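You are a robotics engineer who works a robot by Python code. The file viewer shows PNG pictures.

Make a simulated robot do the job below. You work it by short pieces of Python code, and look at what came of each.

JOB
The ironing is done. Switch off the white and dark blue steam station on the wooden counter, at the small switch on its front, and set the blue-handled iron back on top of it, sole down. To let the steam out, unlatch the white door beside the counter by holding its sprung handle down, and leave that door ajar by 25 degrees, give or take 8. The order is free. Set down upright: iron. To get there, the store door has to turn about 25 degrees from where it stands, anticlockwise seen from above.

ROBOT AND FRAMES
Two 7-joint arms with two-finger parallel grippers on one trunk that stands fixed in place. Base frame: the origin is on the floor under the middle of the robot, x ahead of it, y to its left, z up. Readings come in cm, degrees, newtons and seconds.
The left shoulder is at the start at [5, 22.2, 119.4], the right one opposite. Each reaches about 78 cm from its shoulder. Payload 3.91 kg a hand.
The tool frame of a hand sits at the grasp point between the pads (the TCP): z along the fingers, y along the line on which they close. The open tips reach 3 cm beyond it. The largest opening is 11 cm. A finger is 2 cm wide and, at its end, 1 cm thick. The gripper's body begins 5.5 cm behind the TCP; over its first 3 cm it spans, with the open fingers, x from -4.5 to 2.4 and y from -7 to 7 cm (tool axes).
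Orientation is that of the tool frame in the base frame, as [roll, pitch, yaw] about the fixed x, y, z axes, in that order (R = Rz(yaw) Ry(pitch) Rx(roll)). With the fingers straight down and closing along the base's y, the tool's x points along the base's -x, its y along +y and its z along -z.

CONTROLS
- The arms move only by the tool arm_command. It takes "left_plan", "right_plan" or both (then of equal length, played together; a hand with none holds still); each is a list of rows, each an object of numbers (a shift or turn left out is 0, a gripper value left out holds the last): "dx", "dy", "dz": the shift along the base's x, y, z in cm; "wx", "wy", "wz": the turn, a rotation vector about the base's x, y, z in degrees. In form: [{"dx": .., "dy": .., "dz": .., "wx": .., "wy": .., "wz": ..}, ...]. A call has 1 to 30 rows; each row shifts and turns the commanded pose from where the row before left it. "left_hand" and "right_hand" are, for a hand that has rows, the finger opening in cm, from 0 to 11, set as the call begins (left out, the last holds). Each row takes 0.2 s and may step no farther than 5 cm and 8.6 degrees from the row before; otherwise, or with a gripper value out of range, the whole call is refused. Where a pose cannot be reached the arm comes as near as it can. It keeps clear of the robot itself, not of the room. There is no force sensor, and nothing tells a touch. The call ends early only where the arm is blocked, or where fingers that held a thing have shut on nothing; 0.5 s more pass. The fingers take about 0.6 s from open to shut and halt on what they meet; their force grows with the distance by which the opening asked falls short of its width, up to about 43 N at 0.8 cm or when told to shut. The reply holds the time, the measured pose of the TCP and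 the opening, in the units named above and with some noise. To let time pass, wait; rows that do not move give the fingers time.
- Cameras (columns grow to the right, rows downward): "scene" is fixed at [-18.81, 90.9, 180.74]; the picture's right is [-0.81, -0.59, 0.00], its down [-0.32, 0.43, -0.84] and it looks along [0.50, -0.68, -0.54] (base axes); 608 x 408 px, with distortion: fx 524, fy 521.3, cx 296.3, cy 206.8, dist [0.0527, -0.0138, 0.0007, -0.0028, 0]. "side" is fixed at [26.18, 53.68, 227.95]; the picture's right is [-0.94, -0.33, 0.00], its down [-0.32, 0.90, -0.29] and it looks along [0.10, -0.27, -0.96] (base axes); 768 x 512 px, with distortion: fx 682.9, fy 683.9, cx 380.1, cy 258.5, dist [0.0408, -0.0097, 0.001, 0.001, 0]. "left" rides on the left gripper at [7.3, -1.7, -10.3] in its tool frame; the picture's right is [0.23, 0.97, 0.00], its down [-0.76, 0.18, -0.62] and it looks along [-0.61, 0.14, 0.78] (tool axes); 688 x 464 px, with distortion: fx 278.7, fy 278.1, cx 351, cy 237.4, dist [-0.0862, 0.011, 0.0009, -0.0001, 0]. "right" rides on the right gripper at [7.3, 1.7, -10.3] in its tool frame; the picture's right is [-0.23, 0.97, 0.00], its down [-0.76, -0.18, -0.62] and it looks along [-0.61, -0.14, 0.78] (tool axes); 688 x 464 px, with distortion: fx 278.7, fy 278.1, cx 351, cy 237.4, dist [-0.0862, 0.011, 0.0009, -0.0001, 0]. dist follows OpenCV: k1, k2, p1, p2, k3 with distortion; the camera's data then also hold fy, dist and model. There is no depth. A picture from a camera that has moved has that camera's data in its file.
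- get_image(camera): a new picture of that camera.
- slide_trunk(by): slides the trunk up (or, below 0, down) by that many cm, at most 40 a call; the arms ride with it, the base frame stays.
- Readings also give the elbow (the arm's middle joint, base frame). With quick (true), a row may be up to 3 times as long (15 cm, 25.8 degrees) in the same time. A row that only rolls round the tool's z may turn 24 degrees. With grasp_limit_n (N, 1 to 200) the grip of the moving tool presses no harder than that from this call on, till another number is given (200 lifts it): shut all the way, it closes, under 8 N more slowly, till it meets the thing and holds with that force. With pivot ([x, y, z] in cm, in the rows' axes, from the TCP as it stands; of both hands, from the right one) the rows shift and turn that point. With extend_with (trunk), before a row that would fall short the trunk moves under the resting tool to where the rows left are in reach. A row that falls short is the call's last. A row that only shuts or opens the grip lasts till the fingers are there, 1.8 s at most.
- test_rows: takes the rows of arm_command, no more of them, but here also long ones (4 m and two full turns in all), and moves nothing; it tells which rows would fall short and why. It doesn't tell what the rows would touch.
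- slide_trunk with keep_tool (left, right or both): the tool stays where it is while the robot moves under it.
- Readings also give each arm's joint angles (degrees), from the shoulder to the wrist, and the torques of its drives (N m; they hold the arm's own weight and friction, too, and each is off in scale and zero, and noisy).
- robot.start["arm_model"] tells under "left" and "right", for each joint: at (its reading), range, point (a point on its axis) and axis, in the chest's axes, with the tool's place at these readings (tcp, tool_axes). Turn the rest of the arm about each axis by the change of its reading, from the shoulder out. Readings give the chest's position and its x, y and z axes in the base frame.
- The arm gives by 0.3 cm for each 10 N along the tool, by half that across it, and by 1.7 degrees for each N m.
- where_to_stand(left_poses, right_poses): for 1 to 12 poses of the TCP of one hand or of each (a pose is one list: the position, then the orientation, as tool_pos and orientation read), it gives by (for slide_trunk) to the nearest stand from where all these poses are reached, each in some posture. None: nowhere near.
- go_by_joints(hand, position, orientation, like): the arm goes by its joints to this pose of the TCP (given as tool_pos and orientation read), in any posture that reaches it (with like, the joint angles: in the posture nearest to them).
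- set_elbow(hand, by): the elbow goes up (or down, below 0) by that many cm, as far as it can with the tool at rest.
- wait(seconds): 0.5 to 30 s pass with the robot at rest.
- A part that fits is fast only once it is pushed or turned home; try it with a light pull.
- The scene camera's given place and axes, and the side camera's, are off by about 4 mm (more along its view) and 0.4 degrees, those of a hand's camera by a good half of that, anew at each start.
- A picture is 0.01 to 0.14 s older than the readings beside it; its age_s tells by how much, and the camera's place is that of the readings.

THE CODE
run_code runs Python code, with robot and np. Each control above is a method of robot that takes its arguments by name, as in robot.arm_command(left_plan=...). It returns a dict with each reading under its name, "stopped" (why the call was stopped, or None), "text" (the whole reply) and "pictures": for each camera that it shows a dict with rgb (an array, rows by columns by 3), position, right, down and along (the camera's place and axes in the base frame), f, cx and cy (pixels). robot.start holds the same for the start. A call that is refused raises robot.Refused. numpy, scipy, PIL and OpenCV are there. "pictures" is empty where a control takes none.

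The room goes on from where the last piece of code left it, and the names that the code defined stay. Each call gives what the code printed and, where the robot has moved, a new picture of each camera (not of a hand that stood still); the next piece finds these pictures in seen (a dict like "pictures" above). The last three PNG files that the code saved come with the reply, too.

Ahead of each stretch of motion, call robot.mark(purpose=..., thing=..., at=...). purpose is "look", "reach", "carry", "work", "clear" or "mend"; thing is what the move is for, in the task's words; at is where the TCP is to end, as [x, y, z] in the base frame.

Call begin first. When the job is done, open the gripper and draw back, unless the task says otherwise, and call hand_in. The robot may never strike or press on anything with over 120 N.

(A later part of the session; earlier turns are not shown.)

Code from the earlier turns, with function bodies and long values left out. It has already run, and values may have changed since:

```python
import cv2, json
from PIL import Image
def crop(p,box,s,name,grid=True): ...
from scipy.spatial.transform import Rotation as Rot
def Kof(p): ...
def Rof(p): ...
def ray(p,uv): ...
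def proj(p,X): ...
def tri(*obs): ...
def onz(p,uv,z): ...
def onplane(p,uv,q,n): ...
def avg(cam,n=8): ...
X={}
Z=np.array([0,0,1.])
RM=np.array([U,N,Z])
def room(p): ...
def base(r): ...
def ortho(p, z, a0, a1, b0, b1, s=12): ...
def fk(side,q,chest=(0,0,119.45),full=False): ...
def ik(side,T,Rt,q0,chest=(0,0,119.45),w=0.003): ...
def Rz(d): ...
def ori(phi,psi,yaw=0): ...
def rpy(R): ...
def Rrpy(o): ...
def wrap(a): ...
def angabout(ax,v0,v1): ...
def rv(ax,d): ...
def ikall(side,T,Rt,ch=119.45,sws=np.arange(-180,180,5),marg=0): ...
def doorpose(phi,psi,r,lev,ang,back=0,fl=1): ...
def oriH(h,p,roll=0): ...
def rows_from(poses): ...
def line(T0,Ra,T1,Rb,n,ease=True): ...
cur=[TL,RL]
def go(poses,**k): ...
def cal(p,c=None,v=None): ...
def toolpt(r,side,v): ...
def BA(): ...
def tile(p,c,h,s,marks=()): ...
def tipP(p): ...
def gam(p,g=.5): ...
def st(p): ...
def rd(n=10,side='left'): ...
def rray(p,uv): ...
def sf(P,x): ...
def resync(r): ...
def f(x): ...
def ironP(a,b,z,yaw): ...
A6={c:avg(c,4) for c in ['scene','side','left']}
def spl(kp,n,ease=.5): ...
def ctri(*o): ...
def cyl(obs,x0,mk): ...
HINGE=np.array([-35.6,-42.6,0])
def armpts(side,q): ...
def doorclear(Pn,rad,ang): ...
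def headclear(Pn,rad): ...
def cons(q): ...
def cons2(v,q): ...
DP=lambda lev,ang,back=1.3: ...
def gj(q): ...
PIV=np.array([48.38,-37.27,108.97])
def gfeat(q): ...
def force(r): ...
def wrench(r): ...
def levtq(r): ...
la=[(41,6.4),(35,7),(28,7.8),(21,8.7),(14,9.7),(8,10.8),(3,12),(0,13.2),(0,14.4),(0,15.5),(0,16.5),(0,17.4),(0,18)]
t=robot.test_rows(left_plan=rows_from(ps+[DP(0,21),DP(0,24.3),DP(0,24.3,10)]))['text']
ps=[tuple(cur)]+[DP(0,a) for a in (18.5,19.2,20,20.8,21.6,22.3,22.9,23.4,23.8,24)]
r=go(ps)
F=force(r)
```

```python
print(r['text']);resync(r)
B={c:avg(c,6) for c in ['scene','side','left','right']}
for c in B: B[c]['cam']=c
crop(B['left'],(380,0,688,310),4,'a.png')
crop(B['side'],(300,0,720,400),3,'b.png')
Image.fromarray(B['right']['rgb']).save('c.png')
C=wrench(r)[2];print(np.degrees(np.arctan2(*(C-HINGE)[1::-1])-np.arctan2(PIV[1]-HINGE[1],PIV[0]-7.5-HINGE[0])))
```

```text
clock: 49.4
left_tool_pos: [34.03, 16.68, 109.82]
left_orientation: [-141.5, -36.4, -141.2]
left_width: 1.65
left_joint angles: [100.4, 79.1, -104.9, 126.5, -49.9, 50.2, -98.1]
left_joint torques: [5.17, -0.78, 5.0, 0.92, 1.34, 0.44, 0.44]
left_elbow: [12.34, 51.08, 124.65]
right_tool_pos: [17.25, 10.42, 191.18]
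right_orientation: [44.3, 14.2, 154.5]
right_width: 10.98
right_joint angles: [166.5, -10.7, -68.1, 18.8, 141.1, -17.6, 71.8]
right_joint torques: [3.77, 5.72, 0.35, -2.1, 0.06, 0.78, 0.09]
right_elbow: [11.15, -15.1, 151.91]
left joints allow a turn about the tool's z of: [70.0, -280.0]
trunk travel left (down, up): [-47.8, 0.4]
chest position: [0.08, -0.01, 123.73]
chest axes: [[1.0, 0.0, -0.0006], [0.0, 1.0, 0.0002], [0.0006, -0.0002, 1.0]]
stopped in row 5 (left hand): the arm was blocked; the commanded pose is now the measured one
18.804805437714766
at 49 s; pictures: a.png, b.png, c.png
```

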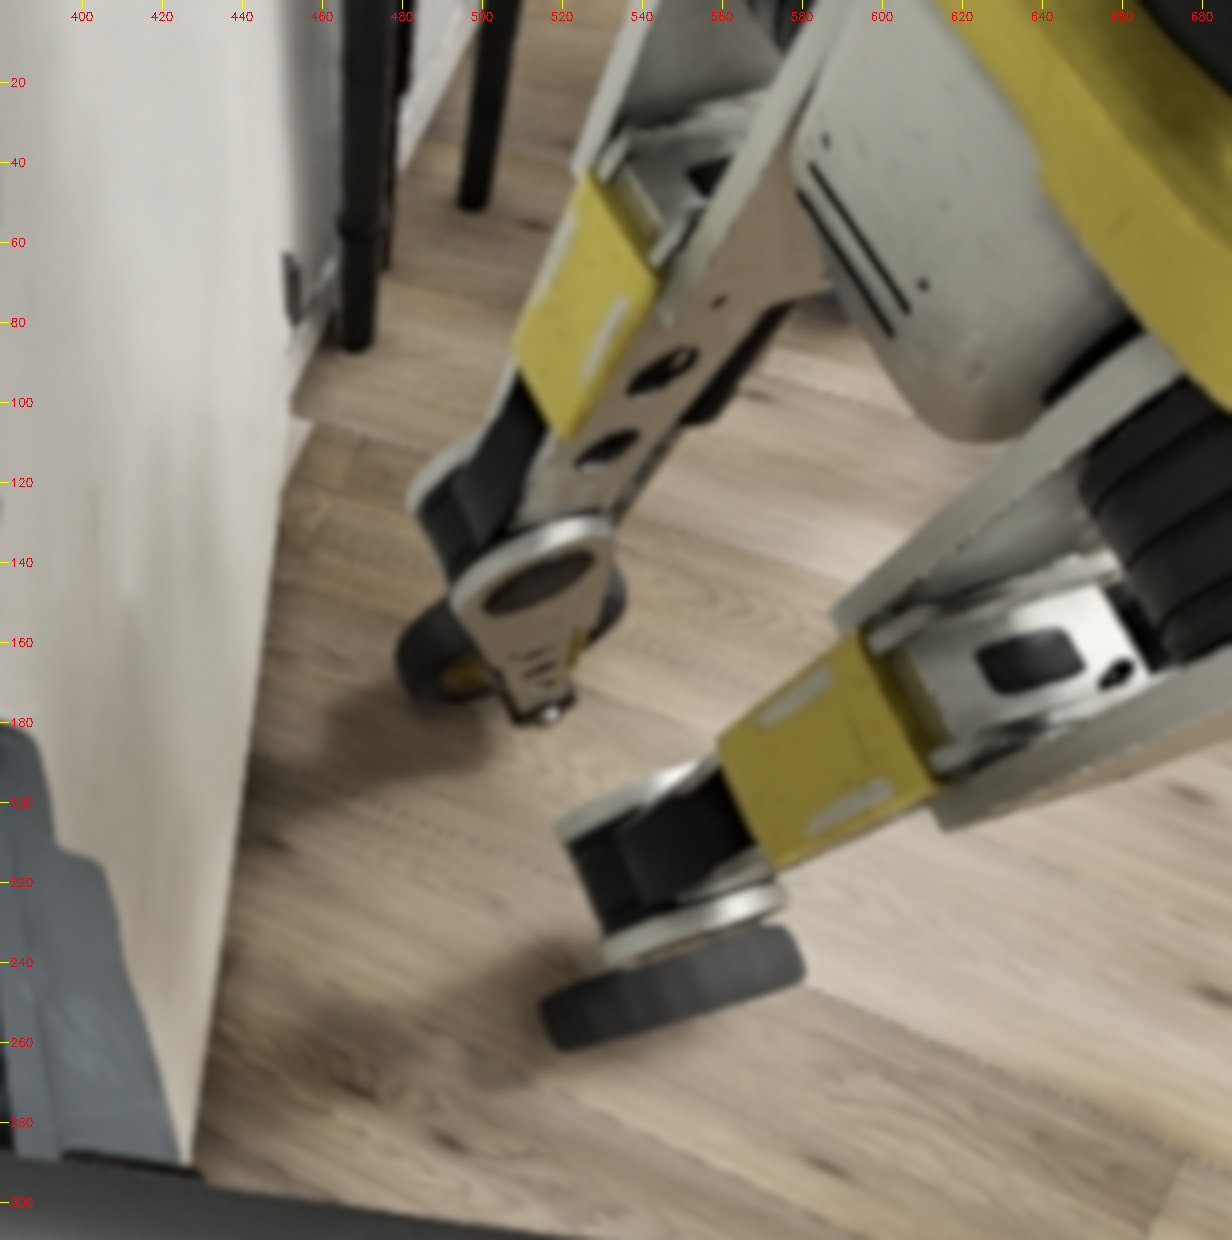

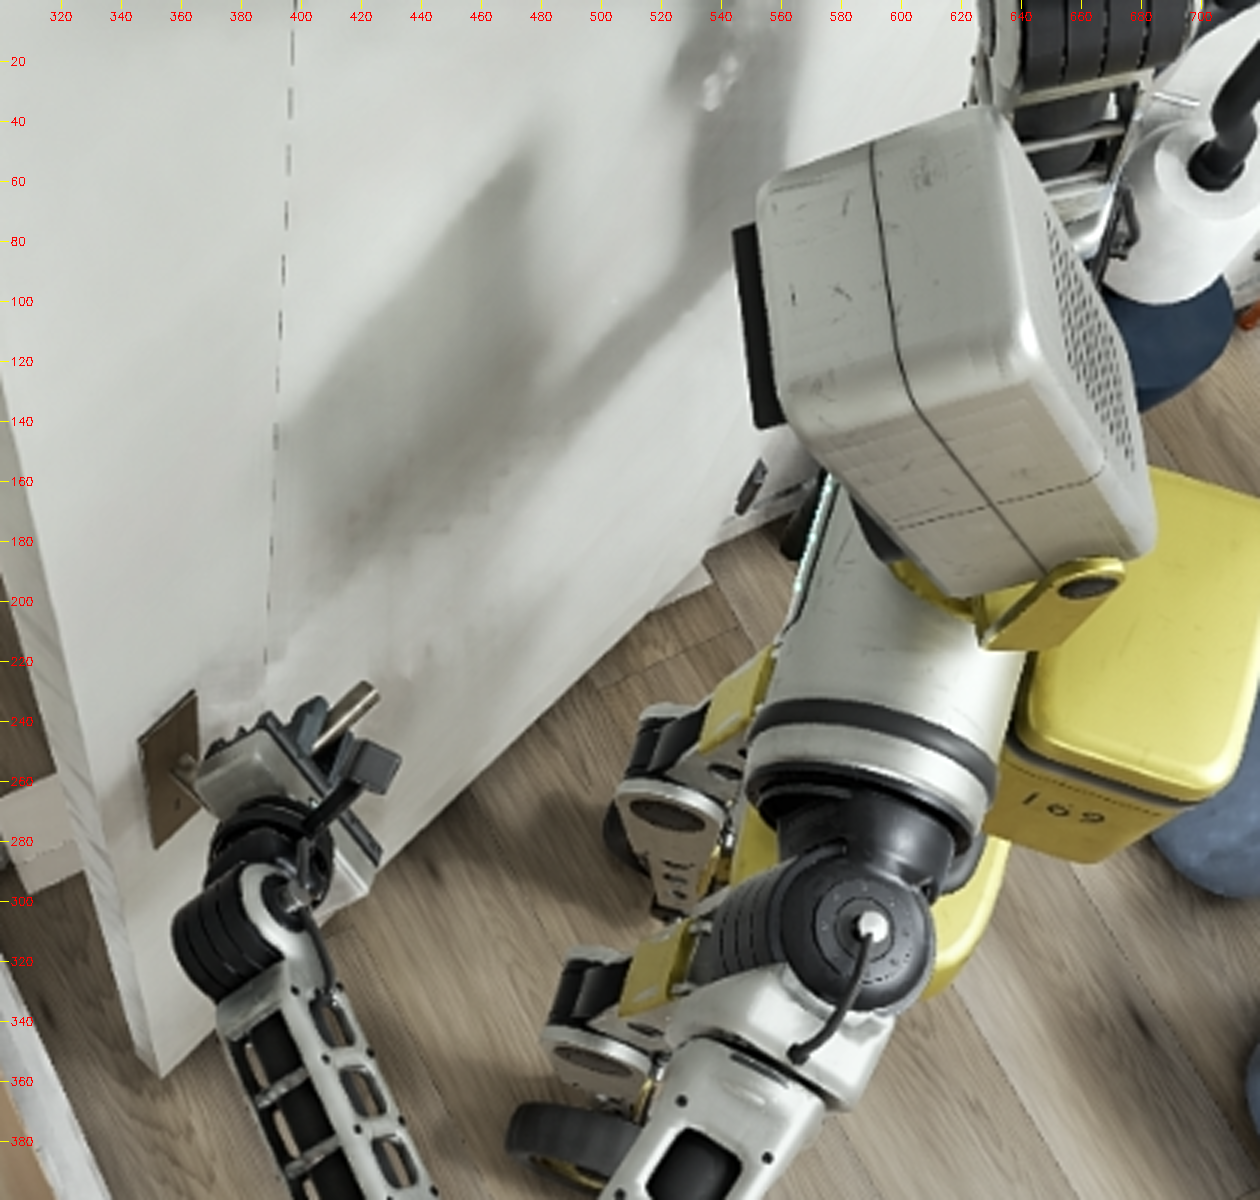

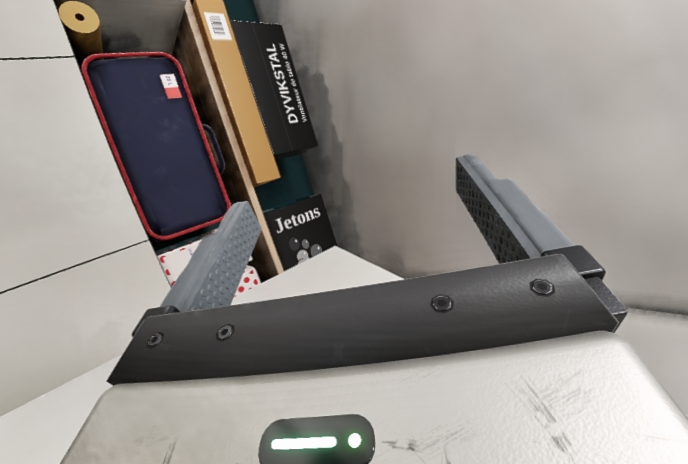

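```python
def dang(p,p0): return np.degrees(np.arctan2(p[1]-HINGE[1],p[0]-HINGE[0])-np.arctan2(p0[1]-HINGE[1],p0[0]-HINGE[0])),np.linalg.norm((p-HINGE)[:2]),np.linalg.norm((p0-HINGE)[:2])
for uv in [(353.5,358.5),(440,272),(515,205)]:
    p=room(onz(cal(B['side']),uv,1.5));print(p,base(p),dang(p,np.array([54,-43,0])))
for k,uv in [('plateTR',(364.3,229.5)),('plateTL',(346,246.5)),('plateBL',(352.7,282.3))]:
    p=room(onz(cal(B['side']),uv,X[k][2]));print(k,p,dang(p,room(X[k])))
nd=base(Rz(18.8)@[0,1,0])
print('top',[onplane(cal(B['right']),uv,base(HINGE)-.4*nd,nd) for uv in [(335,247),(405,278),(0,418)]])
print(doorclear(*armpts('right',r['right_joint angles']),18.8))
print(doorclear(*armpts('left',r['left_joint angles']),18.8))
T,R=fk('left',r['left_joint angles'],r['chest position']);print(T,rpy(R),r['left_tool_pos'],r['left_orientation'])
print(np.degrees(Rz(-18.8)@RM@Rot.from_matrix(cur[1]@DP(0,18.8)[1].T).as_rotvec()),Rz(-18.8)@room(cur[0]-DP(0,18.8)[0]))
for a in [18,18.8,20,21.6,24]:
    print(a,[(int(x[0]),x[1].round(1).tolist()) for x in ikall('left',*DP(0,a),123.7,sws=[90,95,100]) if x[1][5]>0])
crop(B['scene'],(180,0,608,408),3,'a.png')
crop(A6['side'],(290,170,600,420),4,'b.png')
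```

```text
[ 49.13 -14.28   1.5 ] [44.92 24.49  1.5 ] (np.float64(18.738736078907124), np.float64(89.33539766543385), np.float64(89.60089285269427))
[  9.8  -28.75   1.5 ] [ 27.21 -13.49   1.5 ] (np.float64(17.22204585239552), np.float64(47.46915344042396), np.float64(89.60089285269427))
[-25.31 -39.58   1.5 ] [  9.93 -45.92   1.5 ] (np.float64(16.628272512874055), np.float64(10.7257638423226), np.float64(89.60089285269427))
plateTR [ 41.97 -16.51 116.78] (np.float64(18.652992223461784), np.float64(81.8363111632695), np.float64(81.91520528699927))
plateTL [ 46.11 -14.98 116.98] (np.float64(18.69889139532479), np.float64(86.25572197060589), np.float64(86.31285606745126))
plateBL [ 45.79 -14.88  92.86] (np.float64(18.78789863009787), np.float64(85.9794814583422), np.float64(86.22460944089988))
top [array([ 44.65,  24.16, 209.61]), array([ 38.22,  11.21, 210.11]), array([ 44.84,  24.54, 166.23])]
[ 9.8   8.88  7.97  7.05  6.14  7.37  8.09  8.82  9.54 10.27 11.   12.11
 14.94 13.5  18.54 16.62 22.02 11.64]
[29.56 31.57 33.58 35.59 37.6  35.38 30.15 24.93 19.7  14.47  9.25  7.03
  9.7   1.92  9.37 -1.01  9.16  6.23]
[ 34.05  16.62 110.1 ] [-141.46  -36.37 -141.3 ] [34.03, 16.68, 109.82] [-141.5, -36.4, -141.2]
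[-3.06 -1.51  1.28] [0.1  0.04 0.03]
18 [(90, [83.1, 75.1, -86.3, 121.8, -50.8, 56.2, -95.8]), (95, [99.6, 74.7, -104.8, 121.8, -46.4, 52.9, -99.4]), (100, [113.8, 73.0, -121.0, 121.8, -41.5, 49.8, -103.5])]
18.8 [(90, [81.8, 77.6, -85.1, 124.2, -51.2, 55.8, -95.2]), (95, [101.6, 77.1, -106.9, 124.2, -46.9, 52.4, -98.8]), (100, [117.9, 75.2, -125.2, 124.2, -42.1, 49.2, -102.9]), (100, [-62.1, 104.8, 54.8, 124.2, -42.1, 49.2, -102.9])]
20 [(90, [78.2, 81.3, -81.7, 127.7, -51.9, 55.2, -94.4]), (95, [106.7, 80.8, -112.2, 127.7, -47.7, 51.7, -98.0]), (100, [127.1, 78.3, -134.6, 127.7, -42.9, 48.5, -102.2]), (100, [-52.9, 101.7, 45.4, 127.7, -42.9, 48.5, -102.2])]
21.6 [(90, [61.4, 86.3, -65.1, 132.2, -52.7, 54.7, -93.6]), (95, [127.2, 85.5, -132.9, 132.2, -48.6, 51.1, -97.3]), (95, [-52.8, 94.5, 47.1, 132.2, -48.6, 51.1, -97.3]), (100, [-29.8, 98.3, 22.0, 132.2, -43.9, 47.7, -101.5])]
24 [(90, [108.8, 95.5, -112.9, 138.5, -53.4, 54.5, -93.2]), (95, [59.3, 95.5, -65.5, 138.5, -49.6, 50.8, -96.9]), (100, [29.4, 98.5, -37.8, 138.5, -45.2, 47.3, -101.1])]
at 49 s; pictures: a.png, b.png
```

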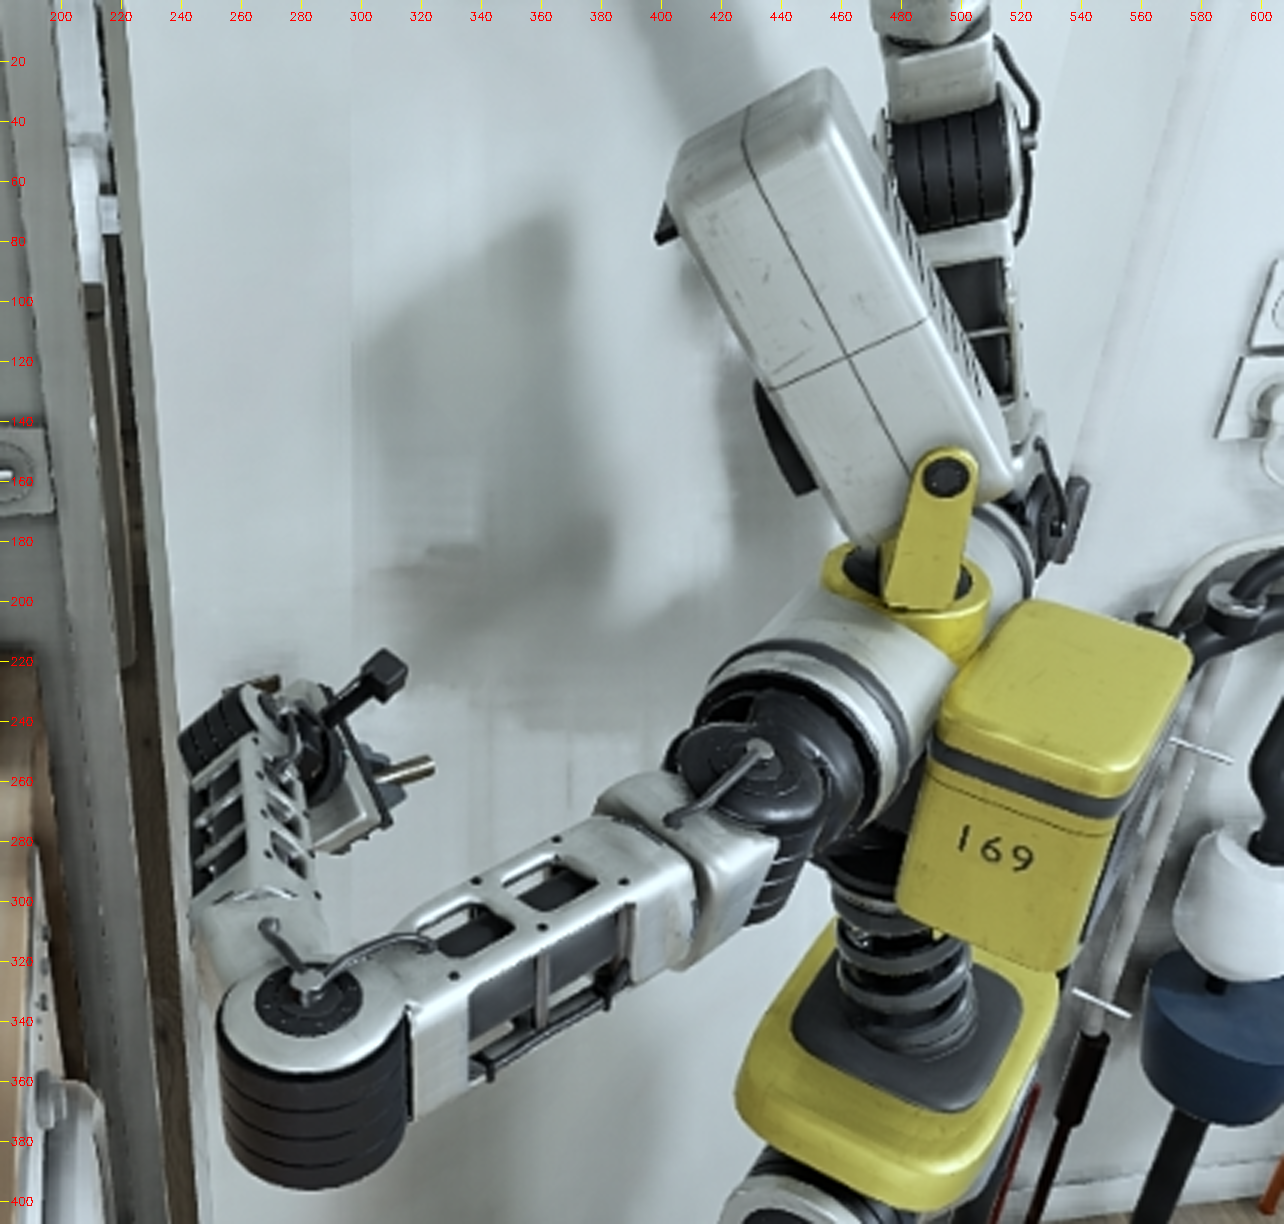

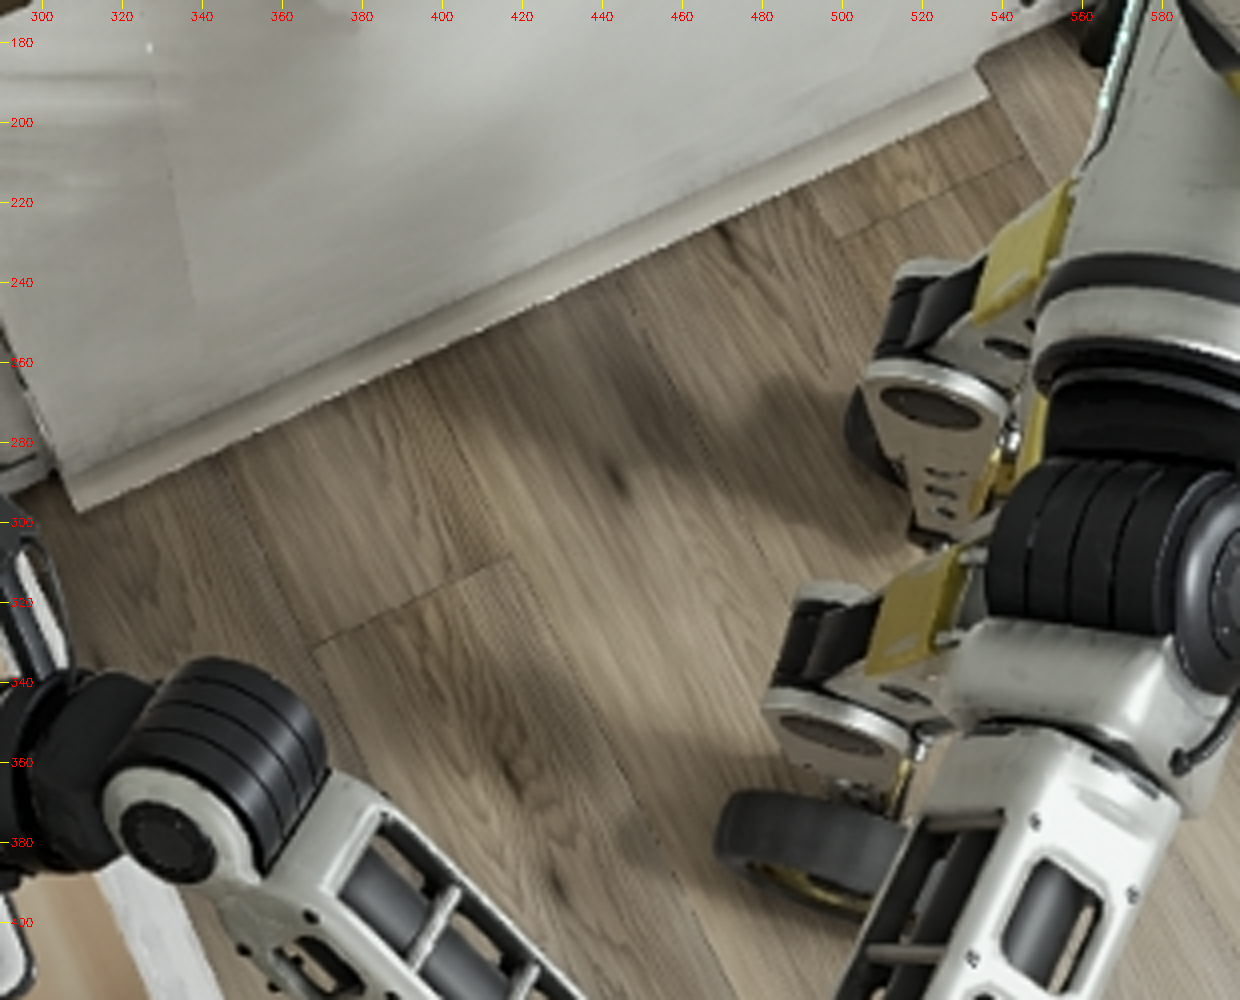

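```python
def swing(P,d):
    h=base(HINGE);return (h+Rz(d)@(P[0]-h),Rz(d)@P[1])
def doorang(r):
    C=wrench(r)[2];return np.degrees(np.arctan2(*(C-HINGE)[1::-1])-np.arctan2(PIV[1]-HINGE[1],PIV[0]-7.5-HINGE[0]))
Pb=tuple(cur)
robot.mark(purpose='mend',thing='white door',at=swing(Pb,.35)[0].tolist())
r=go([Pb,swing(Pb,.18),swing(Pb,.35)]);F=force(r);print(doorang(r),r['right_joint torques'],r['right_tool_pos'],r['chest axes'])
```

```text
stopped None room [ 35.91 -12.14 109.82] err [ 0.19 -0.43  0.  ] [ 0.08 -0.01 -0.41] w 1.65
 q [100.4, 79.3, -104.8, 126.7, -50.0, 50.3, -98.0] tq [4.67, -0.35, 4.07, 2.33, 1.74, 1.17, 0.55] elbow [ 44.99  27.56 124.42] chest [0.23, -0.13, 123.53] Relbow [11.15, -15.1, 151.91]
 F on thing (room) [-3.52  9.59  2.23] M [0.08 0.64 0.26]
18.879427838477312 [3.18, 6.0, 0.59, -1.96, 0.1, 0.74, 0.0] [17.46, 10.38, 191.1] [[1.0, 0.0, -0.0019], [0.0, 1.0, 0.0007], [0.0019, -0.0007, 1.0]]
at 50 s; pictures: scene, side
```

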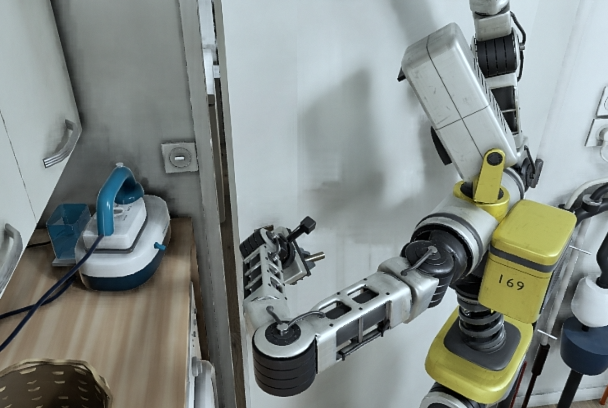

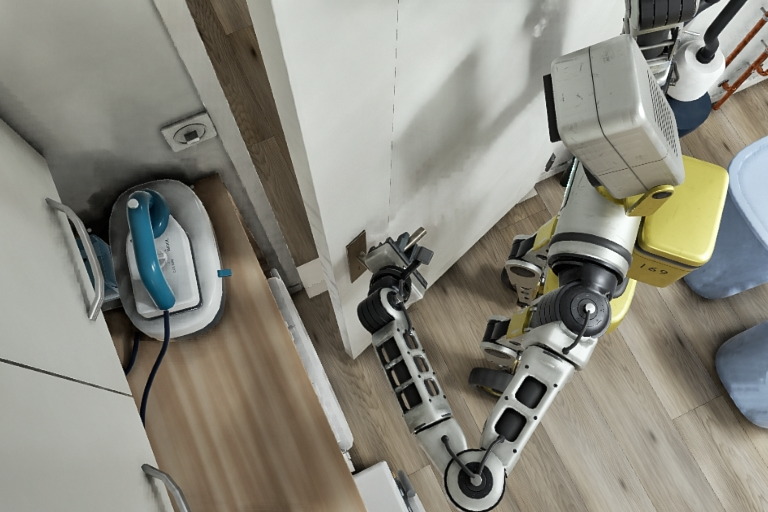

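```python
P1=swing(Pb,-.15);z=P1[1][:,2];nd=base(Rz(18.8)@[0,1,0])
kp=[P1[0],P1[0]-3*z,P1[0]-6.5*z+.2*nd,P1[0]-10*z+2.5*nd+1*Z,P1[0]-12.5*z+6*nd+2*Z]
ps=[tuple(cur),swing(Pb,.05),P1]+[(k,P1[1]) for k in spl(kp,10,.6)[1:]]
t=robot.test_rows(left_plan=rows_from(ps))['text'];print(t,room(ps[-1][0]),room(ps[-1][0]-19*z))
print([(int(x[0]),x[1].round(0).tolist(),room(x[3]).round(0)) for x in ikall('left',*ps[-1],123.7,sws=[75,90]) if x[1][5]>0])
if t.startswith('every'):
    robot.mark(purpose='clear',thing='sprung handle of the white door',at=ps[-1][0].tolist())
    r=go(ps[:3],left_hand=4.2);force(r)
    if r['left_width']>3.8: r=go(ps[2:])
```

```text
every row is in reach [ 40.65   0.46 119.69] [ 50.69  11.28 131.66]
[(75, [-61.0, 80.0, 81.0, 121.0, -38.0, 85.0, -100.0], array([ 38.,  35., 122.])), (75, [119.0, 100.0, -99.0, 121.0, -38.0, 85.0, -100.0], array([ 38.,  35., 122.])), (90, [60.0, 105.0, -48.0, 121.0, -30.0, 78.0, -111.0], array([ 37.,  36., 128.]))]
stopped None room [ 35.84 -12.26 110.05] err [-0.14  0.07  0.23] [0.31 0.67 0.67] w 4.16
 q [100.1, 78.8, -104.7, 126.2, -49.6, 50.1, -97.5] tq [6.31, -0.88, 5.18, 0.33, 0.45, -0.48, 0.02] elbow [ 44.92  27.25 124.79] chest [-0.01, 0.06, 123.77] Relbow [11.15, -15.1, 151.91]
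 F on thing (room) [-0.16  0.59 -0.19] M [-0.1  -0.02  0.16]
stopped None room [ 40.45   0.61 120.05] err [-0.2   0.15  0.36] [0.31 0.67 0.67] w 4.16
 q [109.2, 100.4, -89.4, 120.7, -36.9, 84.5, -100.2] tq [3.38, -3.52, 4.94, -0.5, 0.72, -0.31, -0.01] elbow [ 38.06  35.47 122.3 ] chest [0.01, 0.05, 123.77] Relbow [11.15, -15.1, 151.91]
at 53 s; pictures: scene, right, left, side
```

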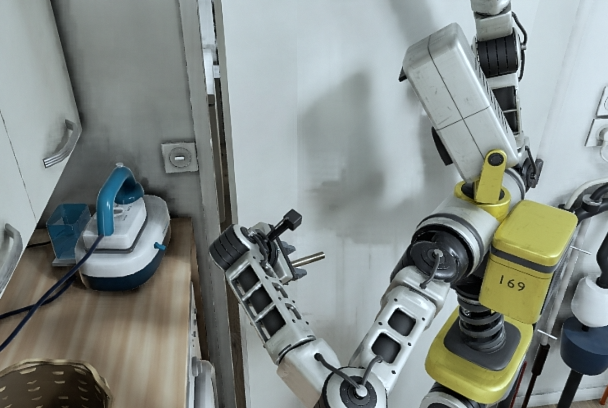

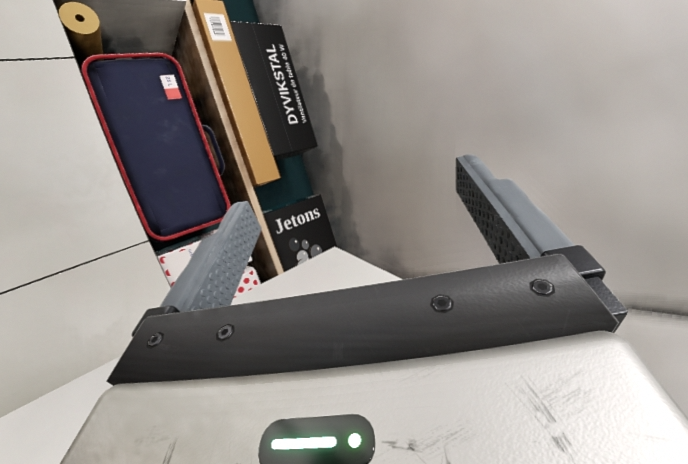

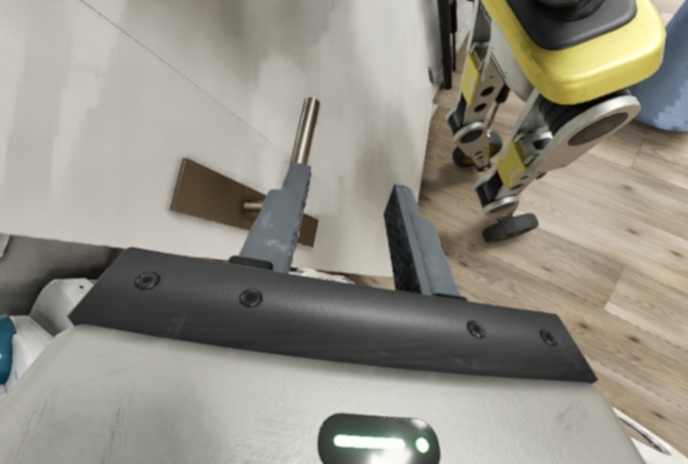

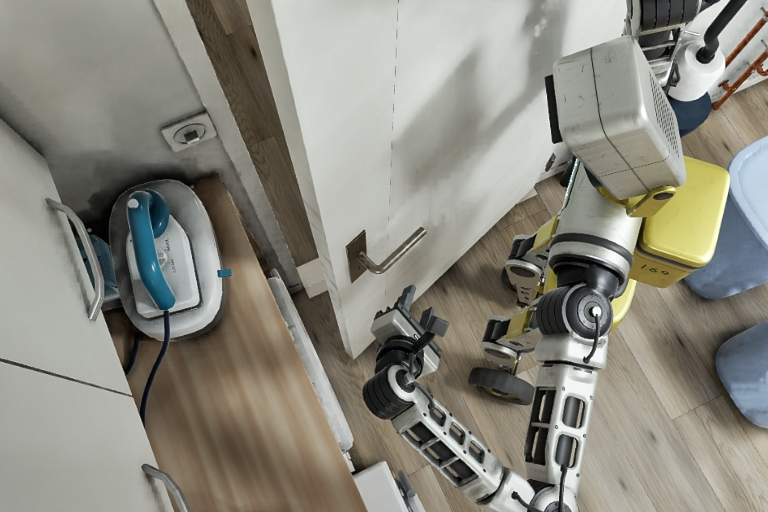

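```python
E0=avg('side',6);robot.wait(seconds=3);E={c:avg(c,6) for c in ['scene','side']}
for c in E: E[c]['cam']=c
def shift(a,b,box):
    x0,y0,x1,y1=box;g=lambda p:cv2.cvtColor(p['rgb'][y0:y1,x0:x1],cv2.COLOR_RGB2GRAY).astype(np.float32)
    return cv2.findTransformECC(g(a),g(b),np.eye(2,3,dtype=np.float32),cv2.MOTION_TRANSLATION)[1][:,2]
print('door drift px',shift(E0,E['side'],(335,220,435,285)),'since the stop',shift(B['side'],E['side'],(338,222,366,250)),'iron',shift(E0,E['side'],(120,185,205,320)))
for k,uv in [('plateTR',(364.3,229.5)),('plateTL',(346,246.5)),('levertip',(423.5,230))]:
    p=room(onz(cal(E['side']),uv,X[k][2]));print(k,dang(p,room(X[k])))
crop(E['side'],(325,205,445,300),8,'a.png')
crop(E['scene'],(30,130,210,300),5,'b.png')
```

```text
door drift px [ 0. -0.] since the stop [-0.08  0.35] iron [-0. -0.]
plateTR (np.float64(18.652992223461784), np.float64(81.8363111632695), np.float64(81.91520528699927))
plateTL (np.float64(18.69889139532479), np.float64(86.25572197060589), np.float64(86.31285606745126))
levertip (np.float64(18.800103813111047), np.float64(72.4228416286176), np.float64(72.38725687085497))
at 56 s; pictures: scene, side, a.png, b.png
```

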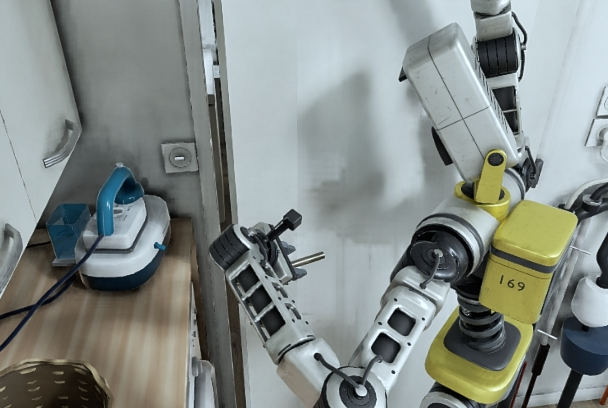

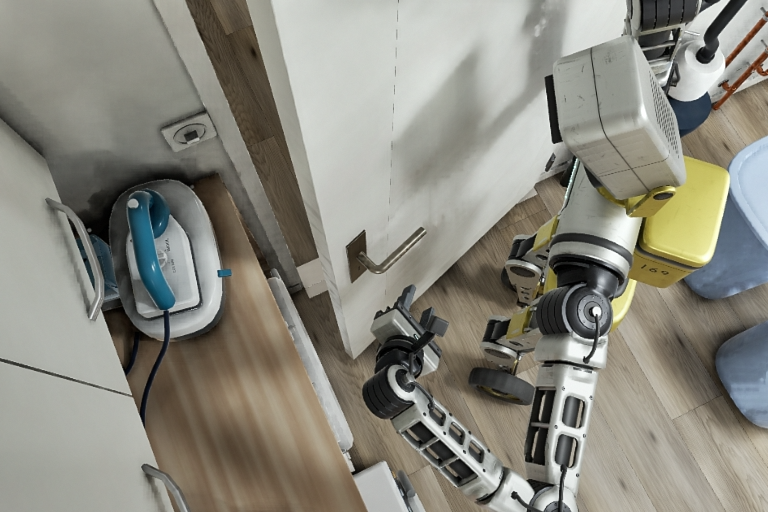

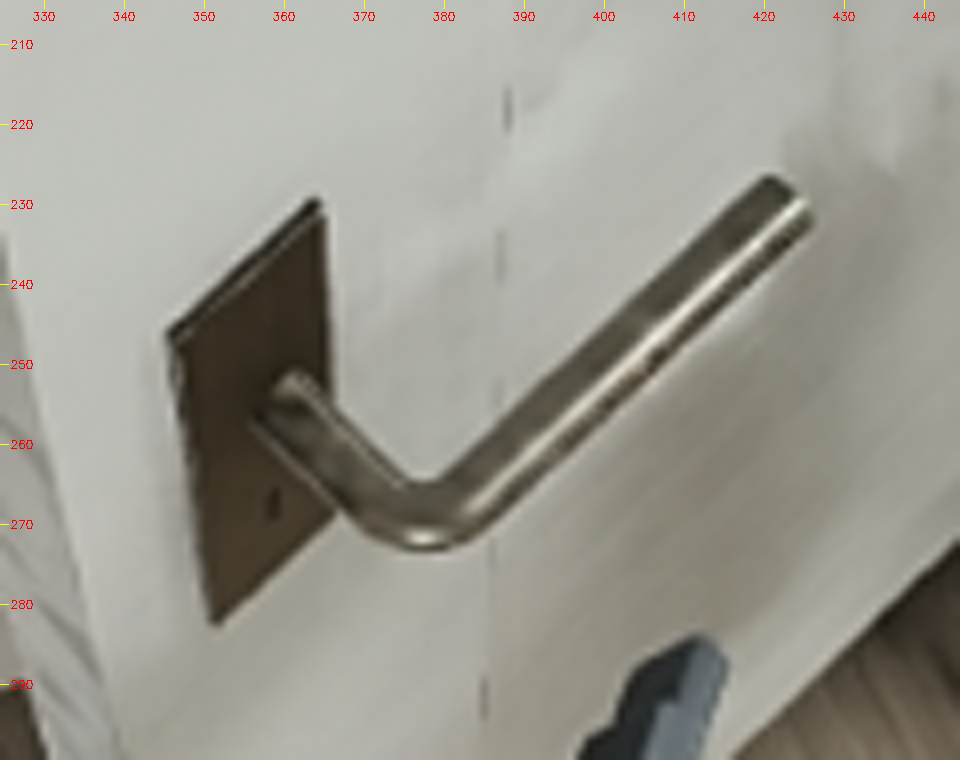

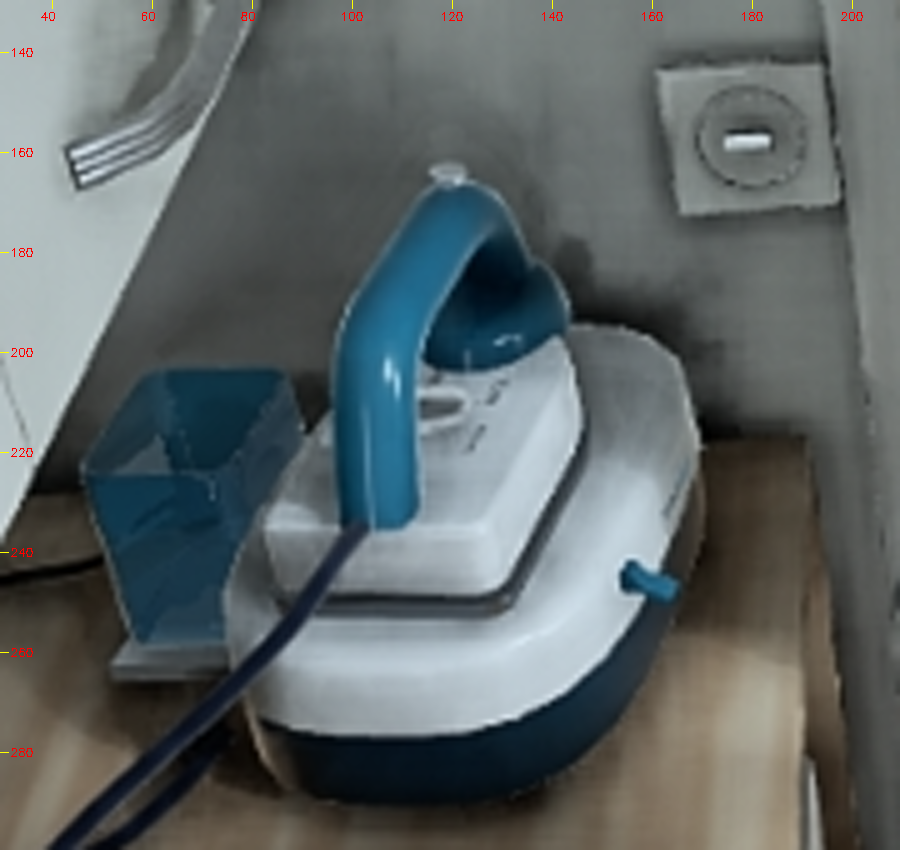

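Request:
hand_in()

```text
Handed in.
```

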